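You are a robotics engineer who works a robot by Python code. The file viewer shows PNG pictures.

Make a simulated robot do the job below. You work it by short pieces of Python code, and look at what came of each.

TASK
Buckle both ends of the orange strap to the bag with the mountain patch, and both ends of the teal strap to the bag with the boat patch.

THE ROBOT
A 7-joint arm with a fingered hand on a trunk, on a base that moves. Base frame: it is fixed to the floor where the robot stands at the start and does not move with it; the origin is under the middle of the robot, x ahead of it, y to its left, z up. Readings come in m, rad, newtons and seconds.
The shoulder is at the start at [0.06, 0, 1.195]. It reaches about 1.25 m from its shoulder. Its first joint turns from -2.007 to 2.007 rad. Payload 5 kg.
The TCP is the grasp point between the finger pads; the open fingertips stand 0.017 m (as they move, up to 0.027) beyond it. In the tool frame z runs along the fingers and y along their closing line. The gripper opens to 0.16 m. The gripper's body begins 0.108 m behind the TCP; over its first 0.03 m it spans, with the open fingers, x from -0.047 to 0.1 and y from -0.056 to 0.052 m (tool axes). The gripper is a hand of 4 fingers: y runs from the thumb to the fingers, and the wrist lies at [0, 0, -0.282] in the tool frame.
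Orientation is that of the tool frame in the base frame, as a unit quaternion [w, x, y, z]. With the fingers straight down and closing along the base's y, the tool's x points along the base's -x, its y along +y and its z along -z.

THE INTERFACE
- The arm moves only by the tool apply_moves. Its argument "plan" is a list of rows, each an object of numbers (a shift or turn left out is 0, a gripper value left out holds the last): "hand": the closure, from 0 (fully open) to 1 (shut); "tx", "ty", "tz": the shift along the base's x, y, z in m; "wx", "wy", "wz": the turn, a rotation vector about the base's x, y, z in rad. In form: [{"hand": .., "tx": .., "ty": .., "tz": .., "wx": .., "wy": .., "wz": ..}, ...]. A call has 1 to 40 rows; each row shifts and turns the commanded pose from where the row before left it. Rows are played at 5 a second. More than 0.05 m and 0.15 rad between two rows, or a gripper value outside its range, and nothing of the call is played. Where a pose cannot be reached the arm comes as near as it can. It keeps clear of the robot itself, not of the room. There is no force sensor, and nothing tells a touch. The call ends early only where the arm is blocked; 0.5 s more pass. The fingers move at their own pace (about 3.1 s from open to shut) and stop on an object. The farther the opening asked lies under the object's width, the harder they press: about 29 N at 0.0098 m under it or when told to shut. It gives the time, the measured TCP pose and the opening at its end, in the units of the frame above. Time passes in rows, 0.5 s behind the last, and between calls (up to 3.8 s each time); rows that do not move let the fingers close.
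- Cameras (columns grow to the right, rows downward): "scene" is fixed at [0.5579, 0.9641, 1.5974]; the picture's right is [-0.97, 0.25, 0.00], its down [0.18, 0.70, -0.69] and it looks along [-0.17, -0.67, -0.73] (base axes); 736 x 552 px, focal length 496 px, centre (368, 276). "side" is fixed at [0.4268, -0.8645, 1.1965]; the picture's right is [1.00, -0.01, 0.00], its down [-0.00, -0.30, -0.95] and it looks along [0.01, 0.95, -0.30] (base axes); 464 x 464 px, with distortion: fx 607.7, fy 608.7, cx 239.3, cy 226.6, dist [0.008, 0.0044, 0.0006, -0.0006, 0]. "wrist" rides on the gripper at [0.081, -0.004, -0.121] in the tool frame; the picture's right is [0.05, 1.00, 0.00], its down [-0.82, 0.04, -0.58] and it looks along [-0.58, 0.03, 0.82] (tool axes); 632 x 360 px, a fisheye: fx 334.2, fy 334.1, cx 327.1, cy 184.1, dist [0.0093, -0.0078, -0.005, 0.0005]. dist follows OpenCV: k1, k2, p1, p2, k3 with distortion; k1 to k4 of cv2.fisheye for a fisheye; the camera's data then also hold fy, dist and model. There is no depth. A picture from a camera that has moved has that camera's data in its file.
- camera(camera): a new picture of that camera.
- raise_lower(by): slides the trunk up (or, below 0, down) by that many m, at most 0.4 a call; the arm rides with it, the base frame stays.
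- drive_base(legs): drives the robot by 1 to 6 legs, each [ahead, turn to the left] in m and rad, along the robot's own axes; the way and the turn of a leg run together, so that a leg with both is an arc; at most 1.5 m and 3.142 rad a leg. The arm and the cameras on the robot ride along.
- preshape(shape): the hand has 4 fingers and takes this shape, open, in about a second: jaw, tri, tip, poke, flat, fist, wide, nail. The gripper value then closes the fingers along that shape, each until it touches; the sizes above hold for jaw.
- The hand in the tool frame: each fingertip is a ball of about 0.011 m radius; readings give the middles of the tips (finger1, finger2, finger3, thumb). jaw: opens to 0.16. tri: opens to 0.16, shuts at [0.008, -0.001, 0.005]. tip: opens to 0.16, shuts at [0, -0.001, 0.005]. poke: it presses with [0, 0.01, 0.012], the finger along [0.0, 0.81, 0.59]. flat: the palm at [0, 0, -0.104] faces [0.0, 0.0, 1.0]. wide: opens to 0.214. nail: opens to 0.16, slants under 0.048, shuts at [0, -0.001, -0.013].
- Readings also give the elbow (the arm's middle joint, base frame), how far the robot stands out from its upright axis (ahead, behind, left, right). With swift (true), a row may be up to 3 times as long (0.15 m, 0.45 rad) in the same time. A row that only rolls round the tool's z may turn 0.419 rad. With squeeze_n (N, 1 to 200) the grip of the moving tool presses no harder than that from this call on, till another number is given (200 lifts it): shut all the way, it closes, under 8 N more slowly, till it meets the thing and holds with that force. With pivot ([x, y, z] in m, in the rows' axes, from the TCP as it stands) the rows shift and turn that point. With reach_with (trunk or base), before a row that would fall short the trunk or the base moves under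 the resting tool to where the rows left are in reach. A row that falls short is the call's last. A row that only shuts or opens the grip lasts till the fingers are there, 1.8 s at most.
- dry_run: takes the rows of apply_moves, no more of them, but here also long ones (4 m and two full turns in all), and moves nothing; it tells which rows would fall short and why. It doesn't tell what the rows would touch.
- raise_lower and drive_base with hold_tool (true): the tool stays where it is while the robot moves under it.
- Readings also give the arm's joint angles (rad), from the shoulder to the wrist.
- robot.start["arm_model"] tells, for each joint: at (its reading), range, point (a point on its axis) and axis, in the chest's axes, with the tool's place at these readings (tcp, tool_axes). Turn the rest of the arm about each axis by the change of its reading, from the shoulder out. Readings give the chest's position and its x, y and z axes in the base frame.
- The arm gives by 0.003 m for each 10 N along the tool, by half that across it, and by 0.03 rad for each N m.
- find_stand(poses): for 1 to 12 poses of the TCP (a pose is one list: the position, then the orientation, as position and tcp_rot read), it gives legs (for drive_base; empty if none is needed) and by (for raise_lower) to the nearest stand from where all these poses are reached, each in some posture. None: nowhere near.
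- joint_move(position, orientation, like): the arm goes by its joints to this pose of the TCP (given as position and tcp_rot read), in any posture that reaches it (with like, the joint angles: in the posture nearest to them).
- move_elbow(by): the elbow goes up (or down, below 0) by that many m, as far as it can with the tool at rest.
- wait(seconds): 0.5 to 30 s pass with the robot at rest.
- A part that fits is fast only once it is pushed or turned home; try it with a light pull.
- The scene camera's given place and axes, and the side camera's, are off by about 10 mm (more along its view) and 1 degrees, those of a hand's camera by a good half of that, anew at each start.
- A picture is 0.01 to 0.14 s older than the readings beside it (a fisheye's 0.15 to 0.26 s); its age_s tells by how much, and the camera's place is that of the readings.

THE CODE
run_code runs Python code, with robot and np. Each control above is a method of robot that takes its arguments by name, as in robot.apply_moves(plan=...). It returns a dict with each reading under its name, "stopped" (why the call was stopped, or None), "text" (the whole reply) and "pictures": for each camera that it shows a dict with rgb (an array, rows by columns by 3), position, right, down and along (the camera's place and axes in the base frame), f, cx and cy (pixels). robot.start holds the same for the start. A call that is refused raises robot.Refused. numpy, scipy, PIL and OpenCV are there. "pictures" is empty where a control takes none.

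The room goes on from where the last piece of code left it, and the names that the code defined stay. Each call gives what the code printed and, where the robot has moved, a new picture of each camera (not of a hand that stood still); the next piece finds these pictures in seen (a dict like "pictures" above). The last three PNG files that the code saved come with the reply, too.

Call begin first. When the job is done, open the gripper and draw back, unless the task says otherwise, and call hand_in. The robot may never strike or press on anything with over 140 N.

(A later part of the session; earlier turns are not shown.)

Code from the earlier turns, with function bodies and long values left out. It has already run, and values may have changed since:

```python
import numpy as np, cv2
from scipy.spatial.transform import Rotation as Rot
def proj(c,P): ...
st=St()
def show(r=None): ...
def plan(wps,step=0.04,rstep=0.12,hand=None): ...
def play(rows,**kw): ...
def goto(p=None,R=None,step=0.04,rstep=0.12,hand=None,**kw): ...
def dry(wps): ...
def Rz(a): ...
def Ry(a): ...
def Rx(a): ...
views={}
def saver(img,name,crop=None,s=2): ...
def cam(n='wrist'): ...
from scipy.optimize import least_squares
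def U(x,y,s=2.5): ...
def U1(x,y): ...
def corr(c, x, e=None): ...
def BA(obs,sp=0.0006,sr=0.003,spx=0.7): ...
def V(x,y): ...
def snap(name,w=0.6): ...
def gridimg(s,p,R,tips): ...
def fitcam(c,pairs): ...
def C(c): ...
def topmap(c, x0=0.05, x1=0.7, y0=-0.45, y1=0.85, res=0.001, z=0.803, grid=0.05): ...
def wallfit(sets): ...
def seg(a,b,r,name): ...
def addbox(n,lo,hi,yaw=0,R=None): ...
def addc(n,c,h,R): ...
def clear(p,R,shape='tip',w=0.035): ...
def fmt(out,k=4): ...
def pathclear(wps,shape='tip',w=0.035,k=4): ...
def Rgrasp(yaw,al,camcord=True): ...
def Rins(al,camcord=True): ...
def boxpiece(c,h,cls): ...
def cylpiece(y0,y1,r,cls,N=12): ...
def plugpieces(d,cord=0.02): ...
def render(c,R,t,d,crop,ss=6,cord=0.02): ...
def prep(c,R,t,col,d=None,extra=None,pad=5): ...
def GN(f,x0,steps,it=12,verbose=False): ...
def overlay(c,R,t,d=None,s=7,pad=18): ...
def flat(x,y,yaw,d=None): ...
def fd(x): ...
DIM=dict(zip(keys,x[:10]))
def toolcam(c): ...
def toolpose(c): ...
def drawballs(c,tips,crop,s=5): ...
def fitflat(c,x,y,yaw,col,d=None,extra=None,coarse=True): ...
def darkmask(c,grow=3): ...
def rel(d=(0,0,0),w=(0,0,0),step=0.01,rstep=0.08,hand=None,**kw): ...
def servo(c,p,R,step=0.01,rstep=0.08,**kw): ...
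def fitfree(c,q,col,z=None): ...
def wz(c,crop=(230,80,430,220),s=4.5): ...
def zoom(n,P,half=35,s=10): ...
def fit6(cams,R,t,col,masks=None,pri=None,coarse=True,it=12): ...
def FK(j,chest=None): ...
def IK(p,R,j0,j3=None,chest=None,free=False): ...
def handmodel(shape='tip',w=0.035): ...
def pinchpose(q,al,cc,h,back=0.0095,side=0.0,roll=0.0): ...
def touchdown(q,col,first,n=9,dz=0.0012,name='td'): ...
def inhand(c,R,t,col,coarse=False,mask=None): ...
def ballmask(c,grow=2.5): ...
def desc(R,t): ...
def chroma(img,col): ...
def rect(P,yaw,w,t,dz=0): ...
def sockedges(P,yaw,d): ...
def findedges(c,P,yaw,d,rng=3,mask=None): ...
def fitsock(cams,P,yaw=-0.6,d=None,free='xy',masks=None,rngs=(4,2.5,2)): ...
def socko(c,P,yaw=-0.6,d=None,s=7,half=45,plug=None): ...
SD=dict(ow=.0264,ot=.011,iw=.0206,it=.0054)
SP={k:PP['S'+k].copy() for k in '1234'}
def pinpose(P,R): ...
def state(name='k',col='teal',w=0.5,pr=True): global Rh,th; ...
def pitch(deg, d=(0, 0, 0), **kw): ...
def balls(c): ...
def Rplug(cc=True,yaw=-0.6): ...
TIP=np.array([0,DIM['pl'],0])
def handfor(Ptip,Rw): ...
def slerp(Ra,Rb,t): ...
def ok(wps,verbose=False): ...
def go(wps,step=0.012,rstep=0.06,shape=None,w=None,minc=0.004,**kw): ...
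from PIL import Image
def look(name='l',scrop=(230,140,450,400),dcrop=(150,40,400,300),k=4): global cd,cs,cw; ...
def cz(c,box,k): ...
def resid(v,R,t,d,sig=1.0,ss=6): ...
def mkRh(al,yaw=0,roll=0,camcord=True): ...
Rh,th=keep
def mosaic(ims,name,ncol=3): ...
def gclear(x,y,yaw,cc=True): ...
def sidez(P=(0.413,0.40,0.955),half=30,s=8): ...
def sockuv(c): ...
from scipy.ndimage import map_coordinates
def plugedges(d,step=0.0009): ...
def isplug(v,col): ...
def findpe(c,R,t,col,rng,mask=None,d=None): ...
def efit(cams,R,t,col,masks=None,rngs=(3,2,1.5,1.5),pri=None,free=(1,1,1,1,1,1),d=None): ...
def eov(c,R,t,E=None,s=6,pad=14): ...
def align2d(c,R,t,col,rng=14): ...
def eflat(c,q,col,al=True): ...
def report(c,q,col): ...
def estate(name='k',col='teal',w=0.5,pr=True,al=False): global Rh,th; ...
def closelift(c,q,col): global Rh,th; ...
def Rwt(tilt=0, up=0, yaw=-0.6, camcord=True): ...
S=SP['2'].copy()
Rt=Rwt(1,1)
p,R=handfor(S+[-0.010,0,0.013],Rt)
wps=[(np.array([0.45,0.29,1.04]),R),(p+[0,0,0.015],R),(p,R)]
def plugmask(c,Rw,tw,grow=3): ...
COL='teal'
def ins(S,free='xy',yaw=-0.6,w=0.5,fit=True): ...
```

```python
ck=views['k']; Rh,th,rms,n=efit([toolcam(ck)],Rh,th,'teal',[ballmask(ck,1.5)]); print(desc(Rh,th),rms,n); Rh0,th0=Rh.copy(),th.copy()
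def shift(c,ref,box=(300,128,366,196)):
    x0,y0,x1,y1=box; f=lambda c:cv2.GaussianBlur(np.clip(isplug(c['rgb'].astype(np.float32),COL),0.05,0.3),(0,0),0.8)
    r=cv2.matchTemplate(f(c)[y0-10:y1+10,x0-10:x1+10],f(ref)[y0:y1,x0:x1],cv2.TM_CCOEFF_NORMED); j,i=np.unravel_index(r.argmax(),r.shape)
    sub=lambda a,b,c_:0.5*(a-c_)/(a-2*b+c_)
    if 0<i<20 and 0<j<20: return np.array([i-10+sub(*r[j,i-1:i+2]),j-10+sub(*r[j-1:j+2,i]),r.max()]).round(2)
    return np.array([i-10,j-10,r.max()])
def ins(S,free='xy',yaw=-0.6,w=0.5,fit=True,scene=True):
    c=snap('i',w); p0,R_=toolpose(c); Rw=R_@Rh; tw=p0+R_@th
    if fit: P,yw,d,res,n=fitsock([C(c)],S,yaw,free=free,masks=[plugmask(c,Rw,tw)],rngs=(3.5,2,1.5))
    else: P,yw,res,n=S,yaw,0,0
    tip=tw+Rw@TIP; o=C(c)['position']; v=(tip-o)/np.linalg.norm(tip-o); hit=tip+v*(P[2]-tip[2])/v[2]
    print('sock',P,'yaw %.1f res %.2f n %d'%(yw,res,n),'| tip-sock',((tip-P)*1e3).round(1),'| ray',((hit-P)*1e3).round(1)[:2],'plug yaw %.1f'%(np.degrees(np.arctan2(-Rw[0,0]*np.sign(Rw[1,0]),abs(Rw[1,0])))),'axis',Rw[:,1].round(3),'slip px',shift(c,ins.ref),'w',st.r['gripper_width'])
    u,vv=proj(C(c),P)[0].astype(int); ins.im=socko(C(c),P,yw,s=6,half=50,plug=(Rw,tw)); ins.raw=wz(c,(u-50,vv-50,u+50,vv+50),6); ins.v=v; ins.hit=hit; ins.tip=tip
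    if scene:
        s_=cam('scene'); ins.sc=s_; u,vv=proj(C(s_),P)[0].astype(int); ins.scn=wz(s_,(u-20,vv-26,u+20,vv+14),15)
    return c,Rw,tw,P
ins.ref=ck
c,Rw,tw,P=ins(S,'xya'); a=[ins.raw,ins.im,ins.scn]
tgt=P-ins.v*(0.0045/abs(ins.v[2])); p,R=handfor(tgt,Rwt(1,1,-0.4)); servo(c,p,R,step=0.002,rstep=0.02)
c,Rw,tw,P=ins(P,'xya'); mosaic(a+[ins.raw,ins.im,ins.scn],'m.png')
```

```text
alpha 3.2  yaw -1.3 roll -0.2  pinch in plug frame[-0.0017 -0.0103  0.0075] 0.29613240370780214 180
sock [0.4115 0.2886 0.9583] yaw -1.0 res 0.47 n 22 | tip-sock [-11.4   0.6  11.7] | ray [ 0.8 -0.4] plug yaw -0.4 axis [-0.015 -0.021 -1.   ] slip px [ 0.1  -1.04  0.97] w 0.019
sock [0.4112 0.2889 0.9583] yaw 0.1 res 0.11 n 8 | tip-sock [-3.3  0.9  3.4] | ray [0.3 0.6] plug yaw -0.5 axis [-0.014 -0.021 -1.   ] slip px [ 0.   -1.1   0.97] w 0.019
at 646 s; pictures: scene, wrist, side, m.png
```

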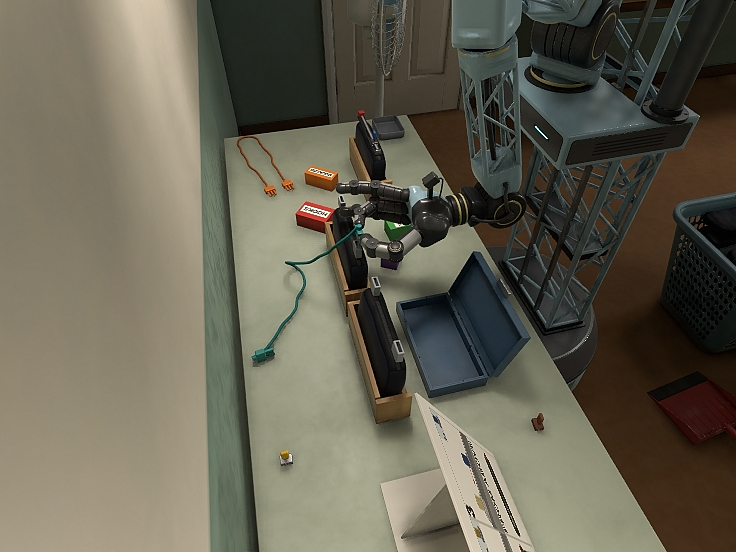

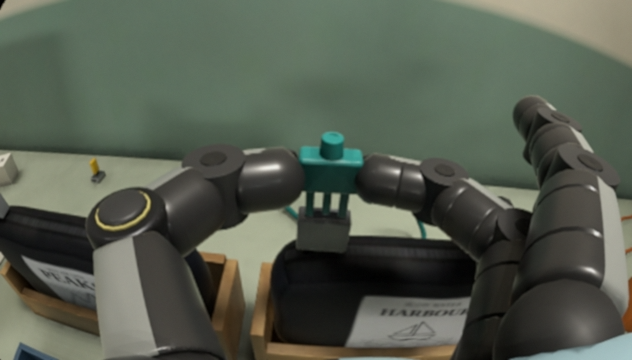

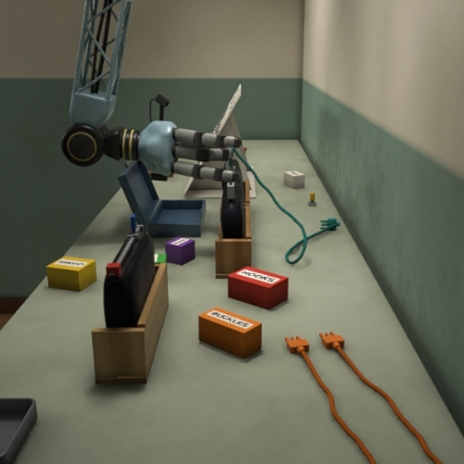

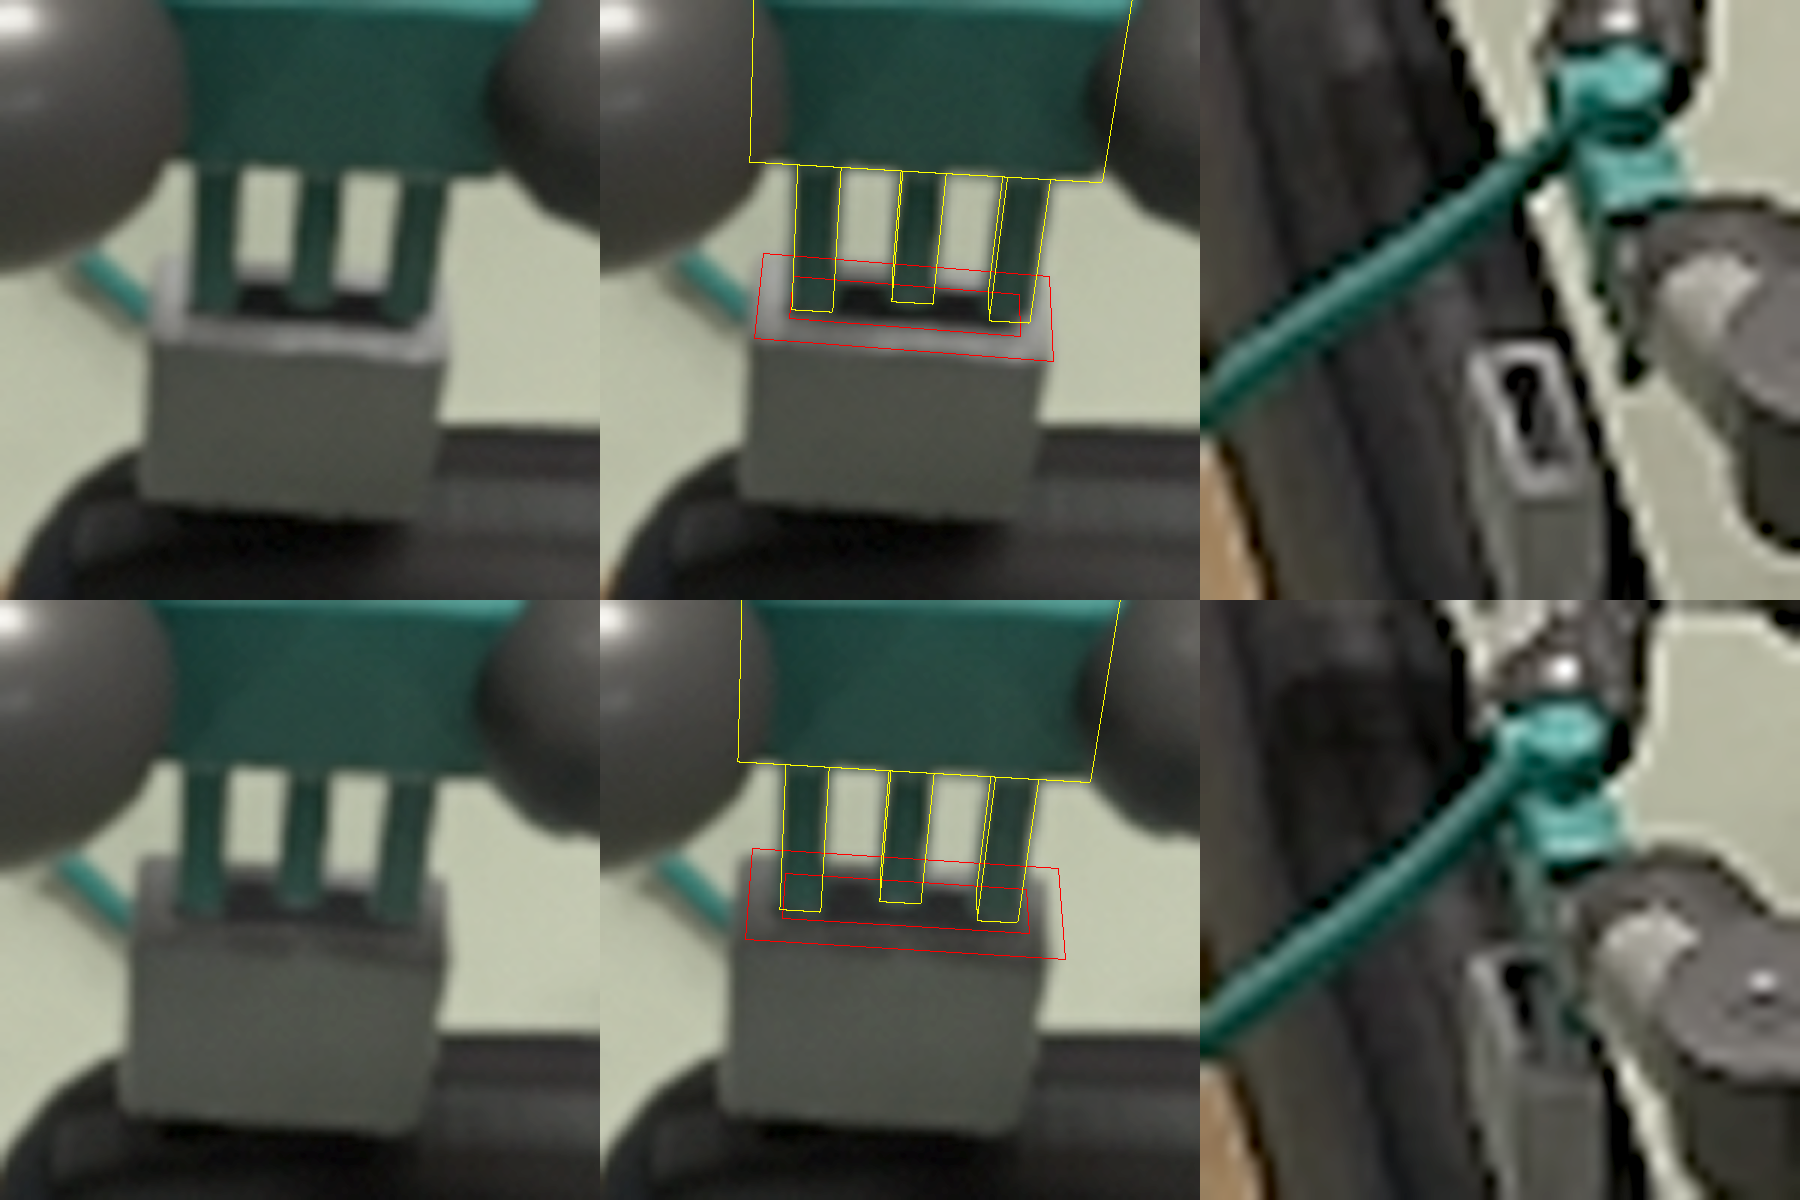

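```python
SH=0.021
def sbox(c,P,Rs,W=None,T=None,H=None):
    W=W or SD['ow']; T=T or SD['ot']; H=H or SH
    lo=np.array([-T/2,-W/2,-H]); hi=np.array([T/2,W/2,0]); e=Rs.T@(c['position']-P); out=[]
    for a in range(3):
        b,k=[i for i in range(3) if i!=a]
        for sb,u in((-1,lo[b]),(1,hi[b])):
            for sk,v in((-1,lo[k]),(1,hi[k])):
                fb=sb*(e[b]-u)>0; fk=sk*(e[k]-v)>0
                if fb==fk: continue
                for s in np.arange(lo[a]+0.002,hi[a]-0.0019,0.0008):
                    p=np.zeros(3);p[a]=s;p[b]=u;p[k]=v; out.append((p,np.eye(3)[a]))
    return [np.array(x) for x in zip(*out)]
def findse(c,P,Rs,rng,mask,**kw):
    Pp,T=sbox(c,P,Rs,**kw); X=P+Pp@Rs.T; uv=proj(c,X); tg=proj(c,X+1e-4*T@Rs.T)-uv; tg/=np.linalg.norm(tg,axis=1)[:,None]; nn=np.c_[tg[:,1],-tg[:,0]]
    nn*=np.sign(((uv-proj(c,P-Rs[:,2]*SH/2))*nn).sum(1))[:,None]
    im=c['rgb'].astype(np.float32); H,Wd=im.shape[:2]; s=np.arange(-rng-2,rng+2.01,0.25); out=[]
    for i in range(len(X)):
        q=uv[i]+s[:,None]*nn[i]
        if q.min()<1 or q[:,0].max()>Wd-2 or q[:,1].max()>H-2: continue
        if mask is not None and not mask[int(round(uv[i,1])),int(round(uv[i,0]))]: continue
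        pr=np.mean([[map_coordinates(im[...,k],(q+o*tg[i])[:,::-1].T,order=1) for k in range(3)] for o in(-.6,0,.6)],0).T
        g=np.linalg.norm(pr[6:]-pr[:-6],axis=1); sg=s[3:-3]
        cand=[j for j in range(1,len(g)-1) if abs(sg[j])<=rng and g[j]>=g[j-1] and g[j]>g[j+1] and g[j]>10]
        if not cand: continue
        j=max(cand,key=lambda j:g[j]*np.exp(-(sg[j]/(1.5*rng))**2)); w=np.maximum(0,g[max(0,j-5):j+6]-0.6*g[j]); e=(w@sg[max(0,j-5):j+6])/w.sum()
        out.append((Pp[i],uv[i]+e*nn[i],nn[i]))
    return [np.array(x) for x in zip(*out)]
def sfit(cams,P,Rs,masks=None,free=(1,1,0,0,0,0),rngs=(4,2.5,1.5),**kw):
    masks=masks or [None]*len(cams); fr=np.array(free,float); P=np.array(P,float)
    for rng in rngs:
        E=[findse(c,P,Rs,rng,m,**kw) for c,m in zip(cams,masks)]
        def f(x):
            R_=Rot.from_rotvec(x[3:6]*fr[3:]*30).as_matrix()@Rs; t_=P+x[:3]*fr[:3]; r=[x[:6]*30,x[6:]*1500]
            for c,e in zip(cams,E): r.append(((proj(c,t_+e[0]@R_.T)-e[1])*e[2]).sum(1)+1000*x[6])
            return np.concatenate(r)
        s=least_squares(f,np.zeros(7),loss='soft_l1',f_scale=0.3,x_scale=1e-3); x=s.x; P=P+x[:3]*fr[:3]; Rs=Rot.from_rotvec(x[3:6]*fr[3:]*30).as_matrix()@Rs
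    sfit.E=E; sfit.b=x[6]*1000
    return P,Rs,float(np.sqrt(np.mean(s.fun[7:]**2))),len(s.fun)-7
def sov(c,P,Rs,E=None,plug=None,s=6,half=50):
    u,v=proj(c,P)[0].astype(int); H,Wd=c['rgb'].shape[:2]; crop=(max(0,u-half),max(0,v-half),min(Wd,u+half),min(H,v+half)); im=wz(c,crop,s); px=lambda X:np.round((proj(c,X)-crop[:2]+.5)*s-.5).astype(np.int32)
    for w,t,z in((SD['ow'],SD['ot'],0),(SD['iw'],SD['it'],0),(SD['ow'],SD['ot'],-SH)):
        cv2.polylines(im,[px(P+np.array([[-t/2,-w/2,z],[t/2,-w/2,z],[t/2,w/2,z],[-t/2,w/2,z]])@Rs.T)],True,(255,0,0),1)
    if E is not None:
        for m in E[1]: cv2.circle(im,tuple(np.round((m-crop[:2]+.5)*s-.5).astype(int)),2,(0,80,255),-1)
    if plug is not None:
        lab=render(c,*plug,DIM,crop,s,0).astype(int); e=np.zeros(lab.shape,bool); e[1:]|=lab[1:]!=lab[:-1]; e[:,1:]|=lab[:,1:]!=lab[:,:-1]; im[e]=(255,255,0)
    return im
Rs=Rz(-0.6); ims=[]
for fr in ((1,1,0,0,0,0),(1,1,1,0,0,0),(1,1,1,1,1,1)):
    P2,R2,rms,n=sfit([C(c)],P,Rs,[plugmask(c,Rw,tw,2)],free=fr); print(P2,np.degrees(Rot.from_matrix(R2).as_rotvec()),rms,n,sfit.b,'tip-sock',((ins.tip-P2)*1e3).round(1)); ims.append(sov(C(c),P2,R2,sfit.E[0],(Rw,tw)))
mosaic(ims,'m.png')
```

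```text
[0.4099 0.2902 0.9583] [ 0.   0.  -0.6] 0.4133306733189466 90 0.03200245732110717 tip-sock [-1.9 -0.3  3.4]
[0.4105 0.2901 0.9577] [ 0.   0.  -0.6] 0.415790417764629 90 0.14191581482155047 tip-sock [-2.5 -0.3  4. ]
[0.4106 0.2901 0.958 ] [ 0.6123  1.7744 -0.6677] 0.4084394236191048 90 0.015521706939737492 tip-sock [-2.6 -0.2  3.7]
at 646 s; pictures: m.png
```

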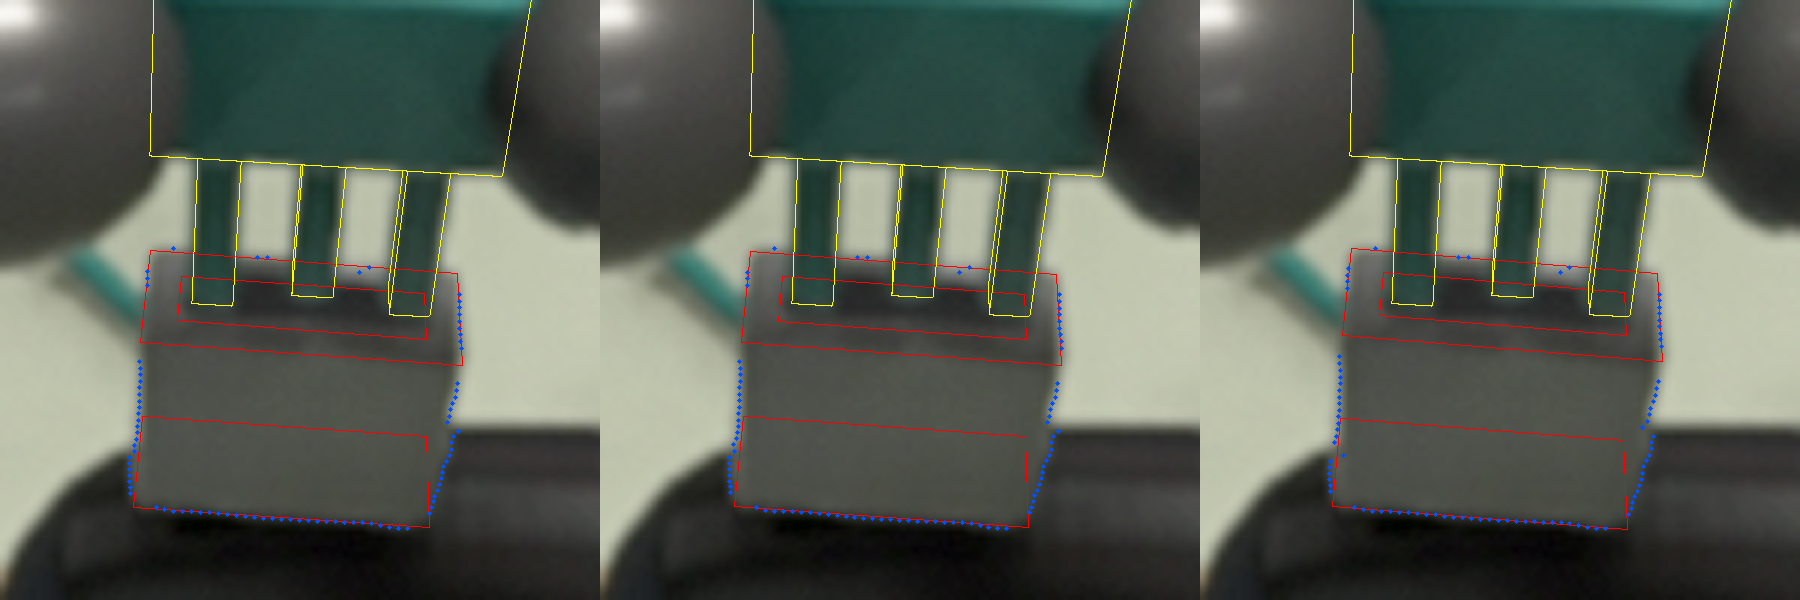

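```python
def ins(S,free=(1,1,0,0,0,0),w=0.5,scene=True,Rs=None):
    c=snap('i',w); p0,R_=toolpose(c); Rw=R_@Rh; tw=p0+R_@th; Rs=RS if Rs is None else Rs
    P,Rs,res,n=sfit([C(c)],S,Rs,[plugmask(c,Rw,tw,2)],free=free)
    tip=tw+Rw@TIP; o=C(c)['position']; v=(tip-o)/np.linalg.norm(tip-o); hit=tip+v*(P[2]-tip[2])/v[2]
    print('sock',P,'res %.2f n %d'%(res,n),'| tip-sock',((tip-P)*1e3).round(1),'| ray',((hit-P)*1e3).round(1)[:2],'yaw %.1f'%(np.degrees(np.arctan2(-Rw[0,0]*np.sign(Rw[1,0]),abs(Rw[1,0])))),'axis',Rw[:,1].round(3),'slip',shift(c,ins.ref),'w',st.r['gripper_width'])
    u,vv=proj(C(c),P)[0].astype(int); ins.im=sov(C(c),P,Rs,None,(Rw,tw)); ins.raw=wz(c,(u-50,vv-50,u+50,vv+50),6); ins.v=v; ins.hit=hit; ins.tip=tip
    if scene:
        s_=cam('scene'); ins.sc=s_; u,vv=proj(C(s_),P)[0].astype(int); ins.scn=wz(s_,(u-20,vv-26,u+20,vv+14),15)
    return c,Rw,tw,P
ins.ref=views['i']; RS=Rz(-0.6)
P=np.array([0.4100,0.2902,0.9583])
rel(P+[0,0,0.0012]-(tw+Rw@TIP),step=0.0015)
c,Rw,tw,P=ins(P); mosaic([ins.raw,ins.im,ins.scn],'m.png')
```

```text
sock [0.4108 0.2907 0.9583] res 0.43 n 92 | tip-sock [-1.8  0.   2.4] | ray [ 0.7 -0.2] yaw -0.4 axis [-0.017 -0.02  -1.   ] slip [-0.03 -0.02  1.  ] w 0.019
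at 647 s; pictures: scene, wrist, side, m.png
```

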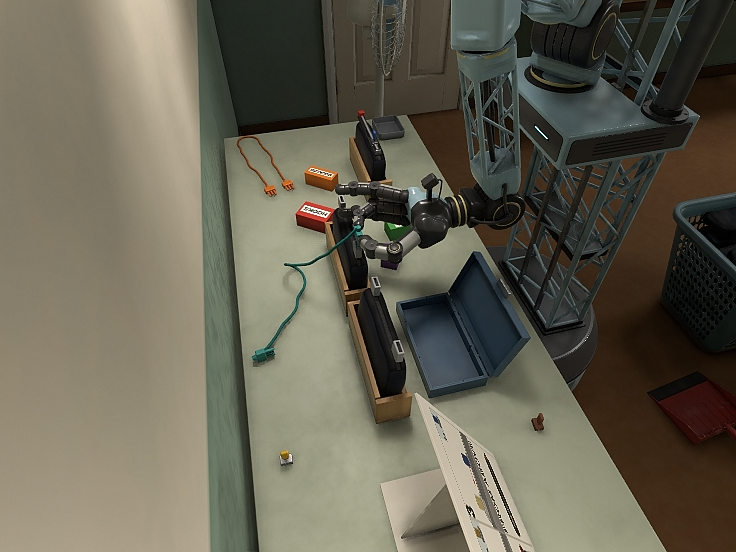

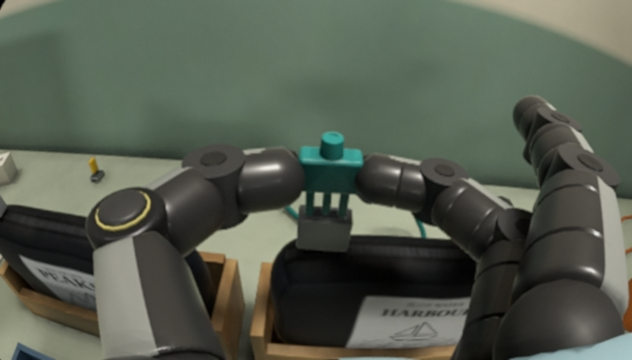

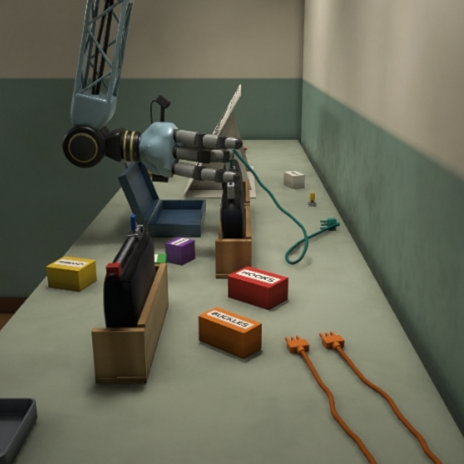

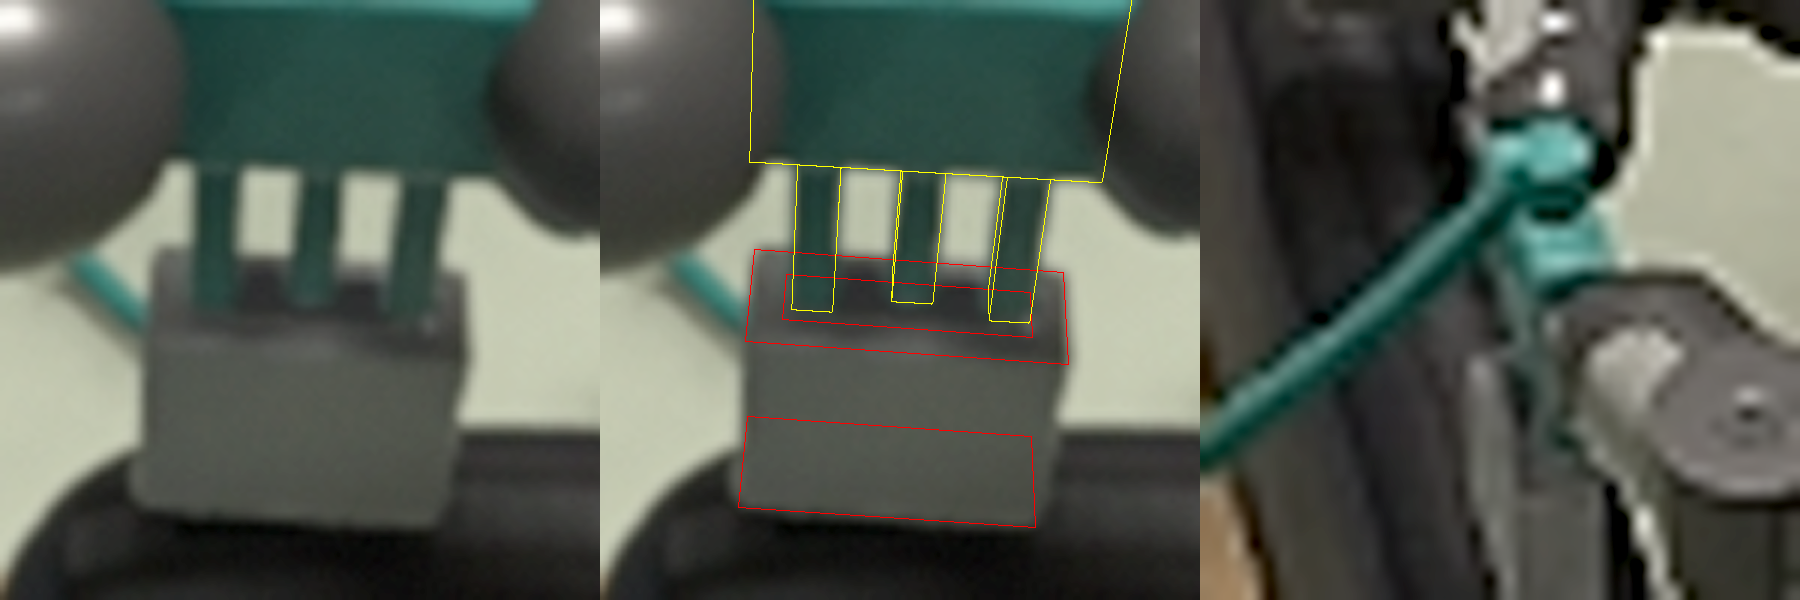

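```python
ims=[]
for d in ([0.0012,0.0001,-0.0028],[0.0003,0,-0.0025]):
    rel(d,step=0.001); c,Rw,tw,P=ins(P); ims+=[ins.raw,ins.im,ins.scn]
mosaic(ims,'m.png')
```

```text
sock [0.4105 0.2908 0.9583] res 0.33 n 91 | tip-sock [ 0.2 -0.7 -1.4] | ray [-1.3 -0.5] yaw -0.3 axis [-0.016 -0.022 -1.   ] slip [0.03 0.02 1.  ] w 0.019
sock [0.4098 0.2903 0.9583] res 0.41 n 92 | tip-sock [ 0.2  0.  -3.4] | ray [-3.3  0.3] yaw -0.4 axis [-0.014 -0.021 -1.   ] slip [ 0.04 -0.12  0.99] w 0.019
at 650 s; pictures: scene, wrist, side, m.png
```

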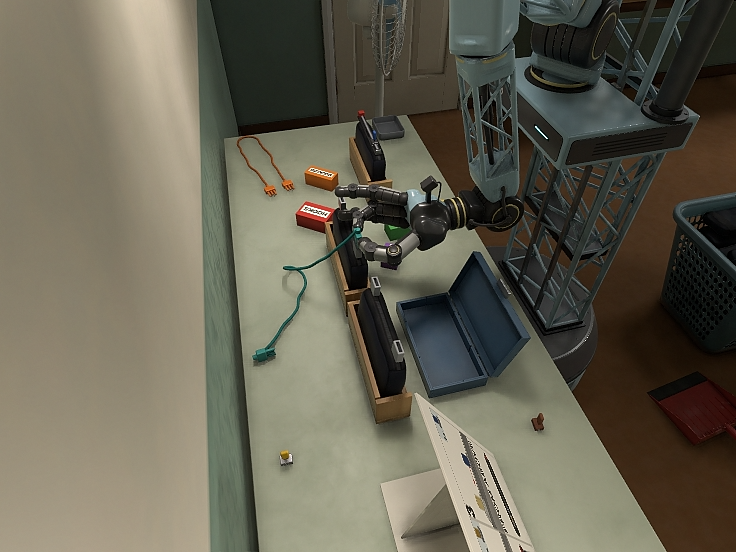

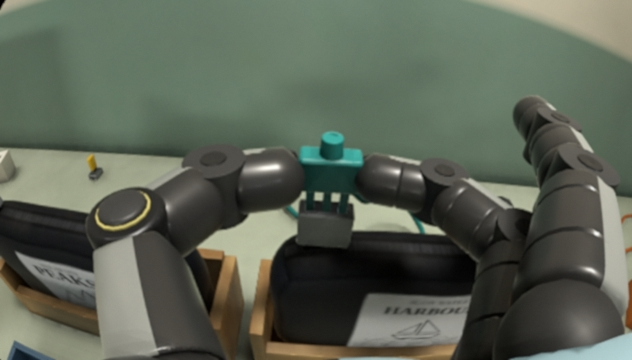

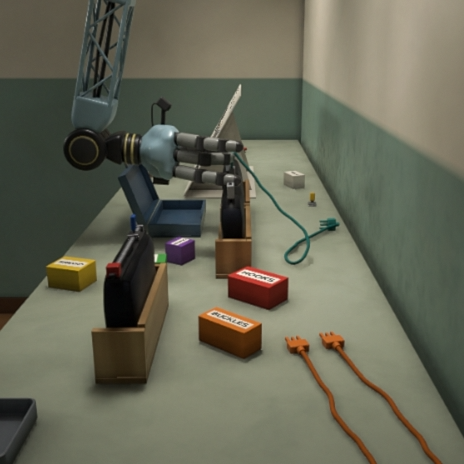

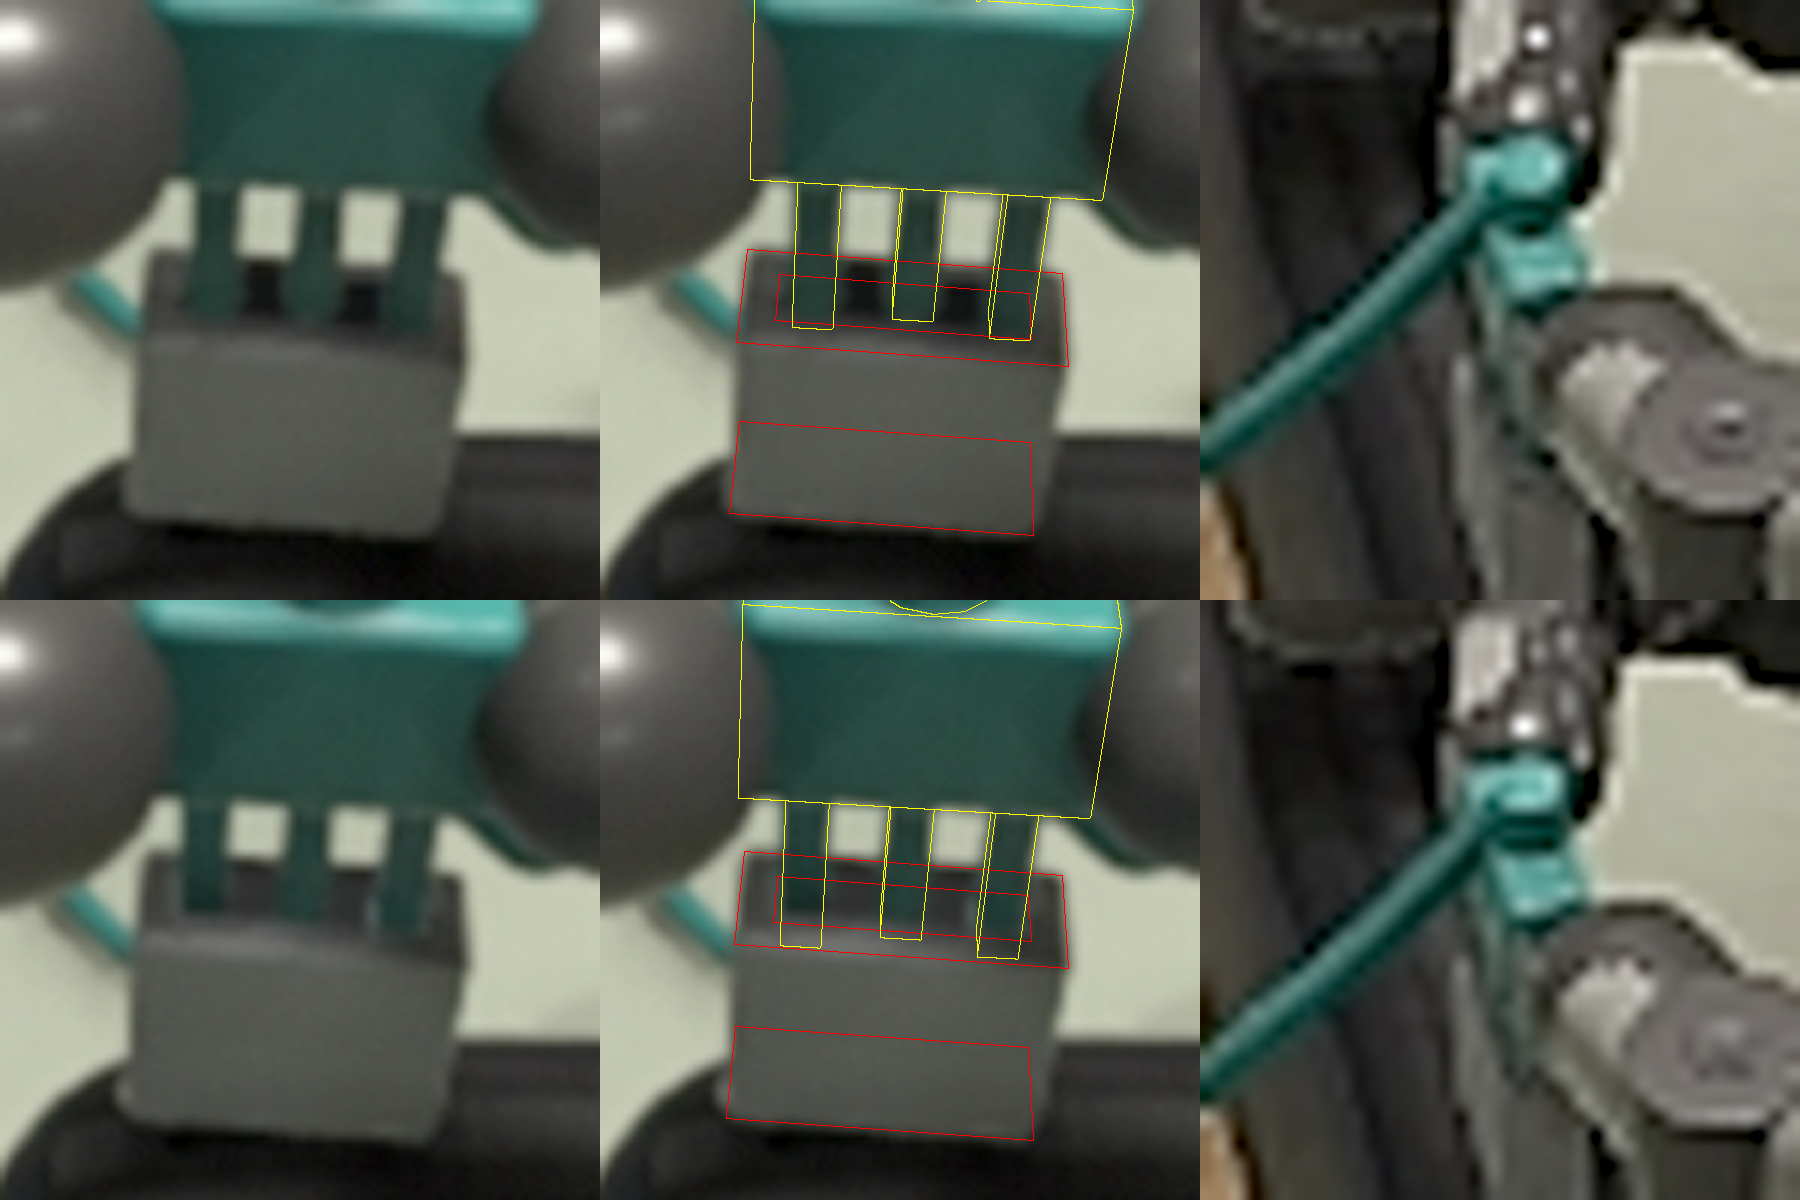

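```python
ims=[]
for k in range(3):
    e=ins.tip-P; rel([-0.5*e[0]*0,-0.5*e[1]-0.00006,-0.003],step=0.001); c,Rw,tw,P=ins(P); ims+=[ins.raw]; print('   ',st.r['fingertips'][2])
    s=shift(c,ins.ref)
    if abs(s[1])>1.0 or abs(s[0])>1.0: break
mosaic(ims,'m.png')
```

```text
sock [0.4098 0.2897 0.9583] res 0.42 n 92 | tip-sock [ 0.7 -0.4 -6.5] | ray [-6.1  0.2] yaw -0.3 axis [-0.016 -0.021 -1.   ] slip [ 0.18 -0.98  0.97] w 0.019
    [-0.0301, 0.0944, 0.0045]
sock [0.4122 0.2907 0.9583] res 0.36 n 77 | tip-sock [-0.9 -0.3 -7.2] | ray [-8.5  0.3] yaw -0.3 axis [-0.014 -0.02  -1.   ] slip [ 0.23 -1.6   0.96] w 0.019
    [-0.0301, 0.0944, 0.0045]
at 653 s; pictures: scene, wrist, side, m.png
```

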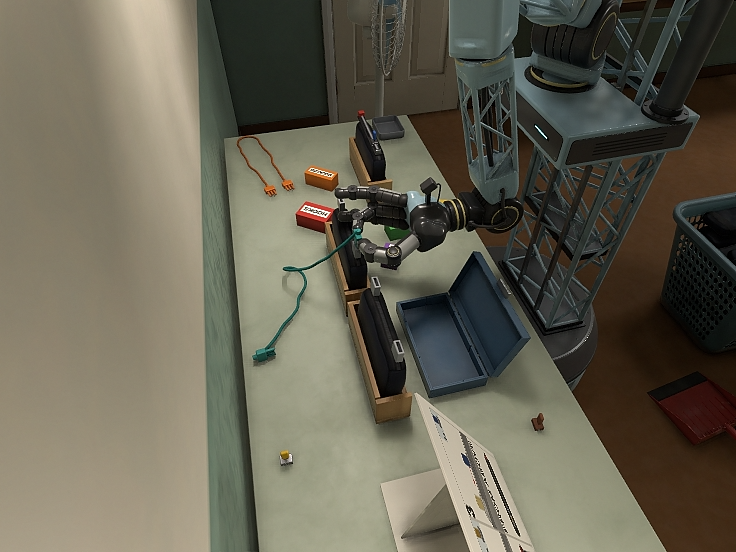

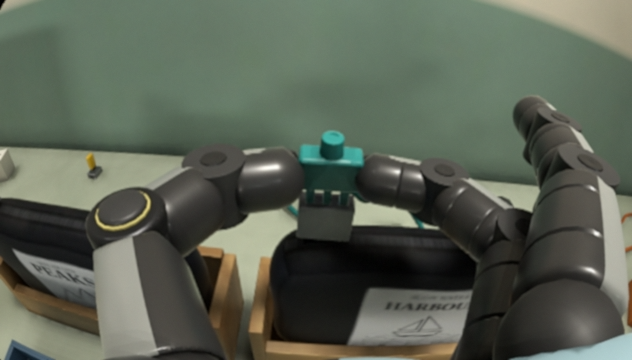

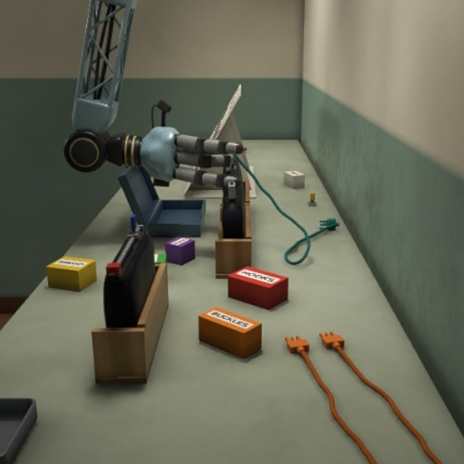

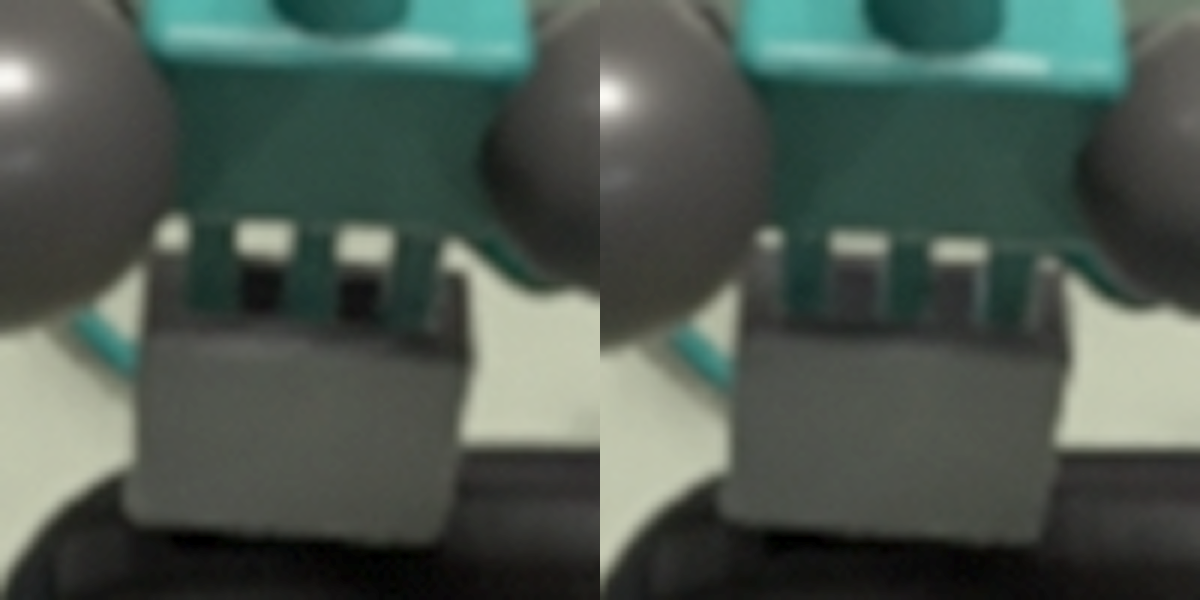

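```python
ims=[]
for k in range(3):
    e=ins.tip-P; rel([0,-0.5*e[1],-0.002],step=0.001); c,Rw,tw,P=ins(P); ims+=[wz(c,(275,120,385,250),5)]; s=shift(c,ins.ref)
    print('    depth ~%.1f'%(-(ins.hit-P)[0]*1e3+0.6*s[1]),st.r['fingertips'][1:],st.p)
    if abs(s[1])>4 or abs(s[0])>1.5: break
mosaic(ims,'m.png')
```

```text
sock [0.4096 0.2904 0.9583] res 0.35 n 69 | tip-sock [  0.5  -0.2 -11.7] | ray [-11.7   0.8] yaw -0.5 axis [-0.016 -0.02  -1.   ] slip [ 0.17 -1.    0.98] w 0.019
    depth ~11.1 [[-0.0001, 0.0189, -0.0124], [-0.0301, 0.0944, 0.0045], [-0.0006, -0.0236, -0.0145]] [0.417  0.29   0.9747]
sock [0.4093 0.2899 0.9583] res 0.31 n 69 | tip-sock [  0.5  -0.3 -12.3] | ray [-12.4   0.8] yaw -0.5 axis [-0.016 -0.02  -1.   ] slip [ 0.09 -1.23  0.97] w 0.019
    depth ~11.6 [[-0.0001, 0.0189, -0.0124], [-0.0301, 0.0944, 0.0045], [0.0004, -0.0248, -0.014]] [0.416  0.2911 0.9727]
sock [0.4102 0.2905 0.9583] res 0.36 n 68 | tip-sock [ -0.4  -0.2 -13.1] | ray [-14.    0.9] yaw -0.5 axis [-0.015 -0.019 -1.   ] slip [ 0.22 -1.73  0.97] w 0.019
    depth ~13.0 [[-0.0001, 0.0189, -0.0124], [-0.0301, 0.0944, 0.0045], [-0.0001, -0.0248, -0.0134]] [0.416  0.2902 0.9723]
at 657 s; pictures: scene, wrist, side, m.png
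```

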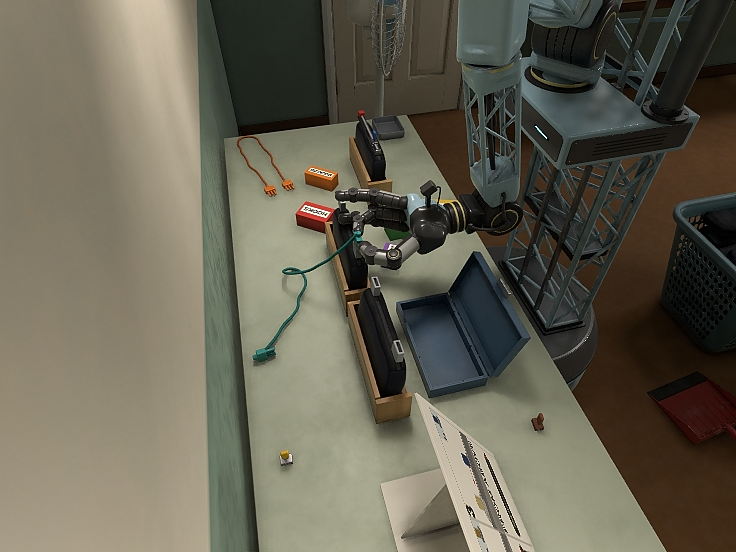

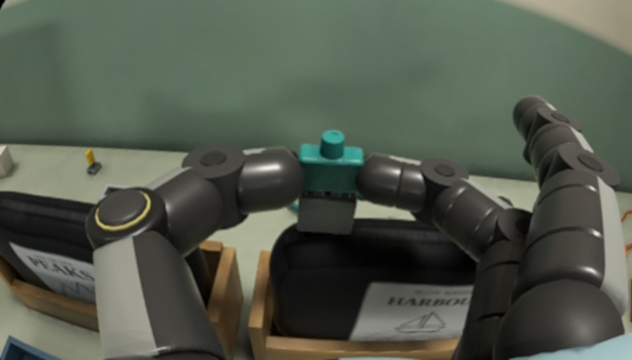

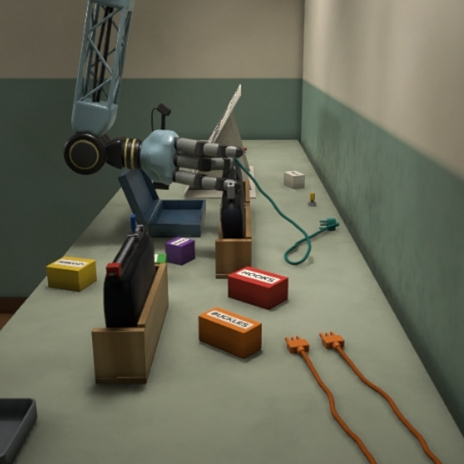

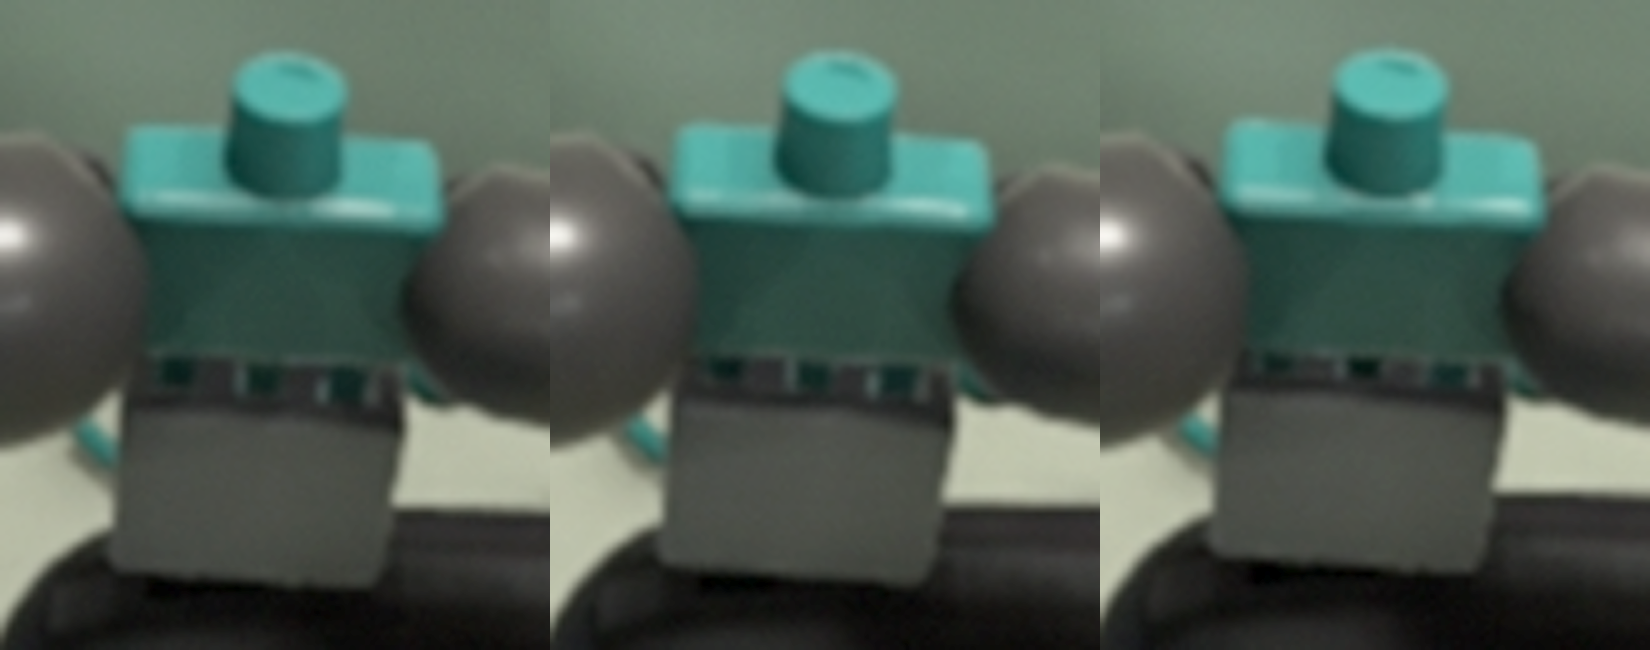

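```python
ims=[]
for k in range(3):
    e=ins.tip-P; rel([0,-0.5*e[1],-0.002],step=0.001); c,Rw,tw,P=ins(P); ims+=[wz(c,(275,120,385,250),5)]; s=shift(c,ins.ref)
    dep=-(ins.hit-P)[0]*1e3+0.6*s[1]
    print('    depth ~%.1f'%dep,st.r['fingertips'][1:],st.p)
    if abs(s[1])>5 or abs(s[0])>1.5 or dep>17.3: break
mosaic(ims,'m.png')
```

```text
sock [0.4103 0.2905 0.9583] res 0.35 n 68 | tip-sock [ -0.4  -0.1 -13.5] | ray [-14.4   1. ] yaw -0.5 axis [-0.015 -0.019 -1.   ] slip [ 0.35 -2.04  0.97] w 0.019
    depth ~13.2 [[-0.0001, 0.0189, -0.0124], [-0.0301, 0.0944, 0.0045], [-0.0001, -0.0248, -0.0134]] [0.4161 0.2904 0.9719]
sock [0.4092 0.2901 0.9583] res 0.40 n 64 | tip-sock [  1.9  -0.3 -18.5] | ray [-17.3   1.3] yaw -0.5 axis [-0.015 -0.019 -1.   ] slip [ 0.38 -2.12  0.96] w 0.019
    depth ~16.1 [[-0.0001, 0.0189, -0.0124], [-0.0301, 0.0944, 0.0045], [-0.0001, -0.0248, -0.0134]] [0.4162 0.2899 0.9677]
sock [0.4093 0.2896 0.9583] res 0.30 n 60 | tip-sock [  0.8  -0.4 -19. ] | ray [-19.    1.2] yaw -0.4 axis [-0.016 -0.019 -1.   ] slip [ 0.58 -2.54  0.95] w 0.019
    depth ~17.4 [[-0.0001, 0.0189, -0.0124], [-0.0301, 0.0944, 0.0045], [-0.0001, -0.0248, -0.0134]] [0.4159 0.29   0.9672]
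at 661 s; pictures: scene, wrist, side, m.png
```

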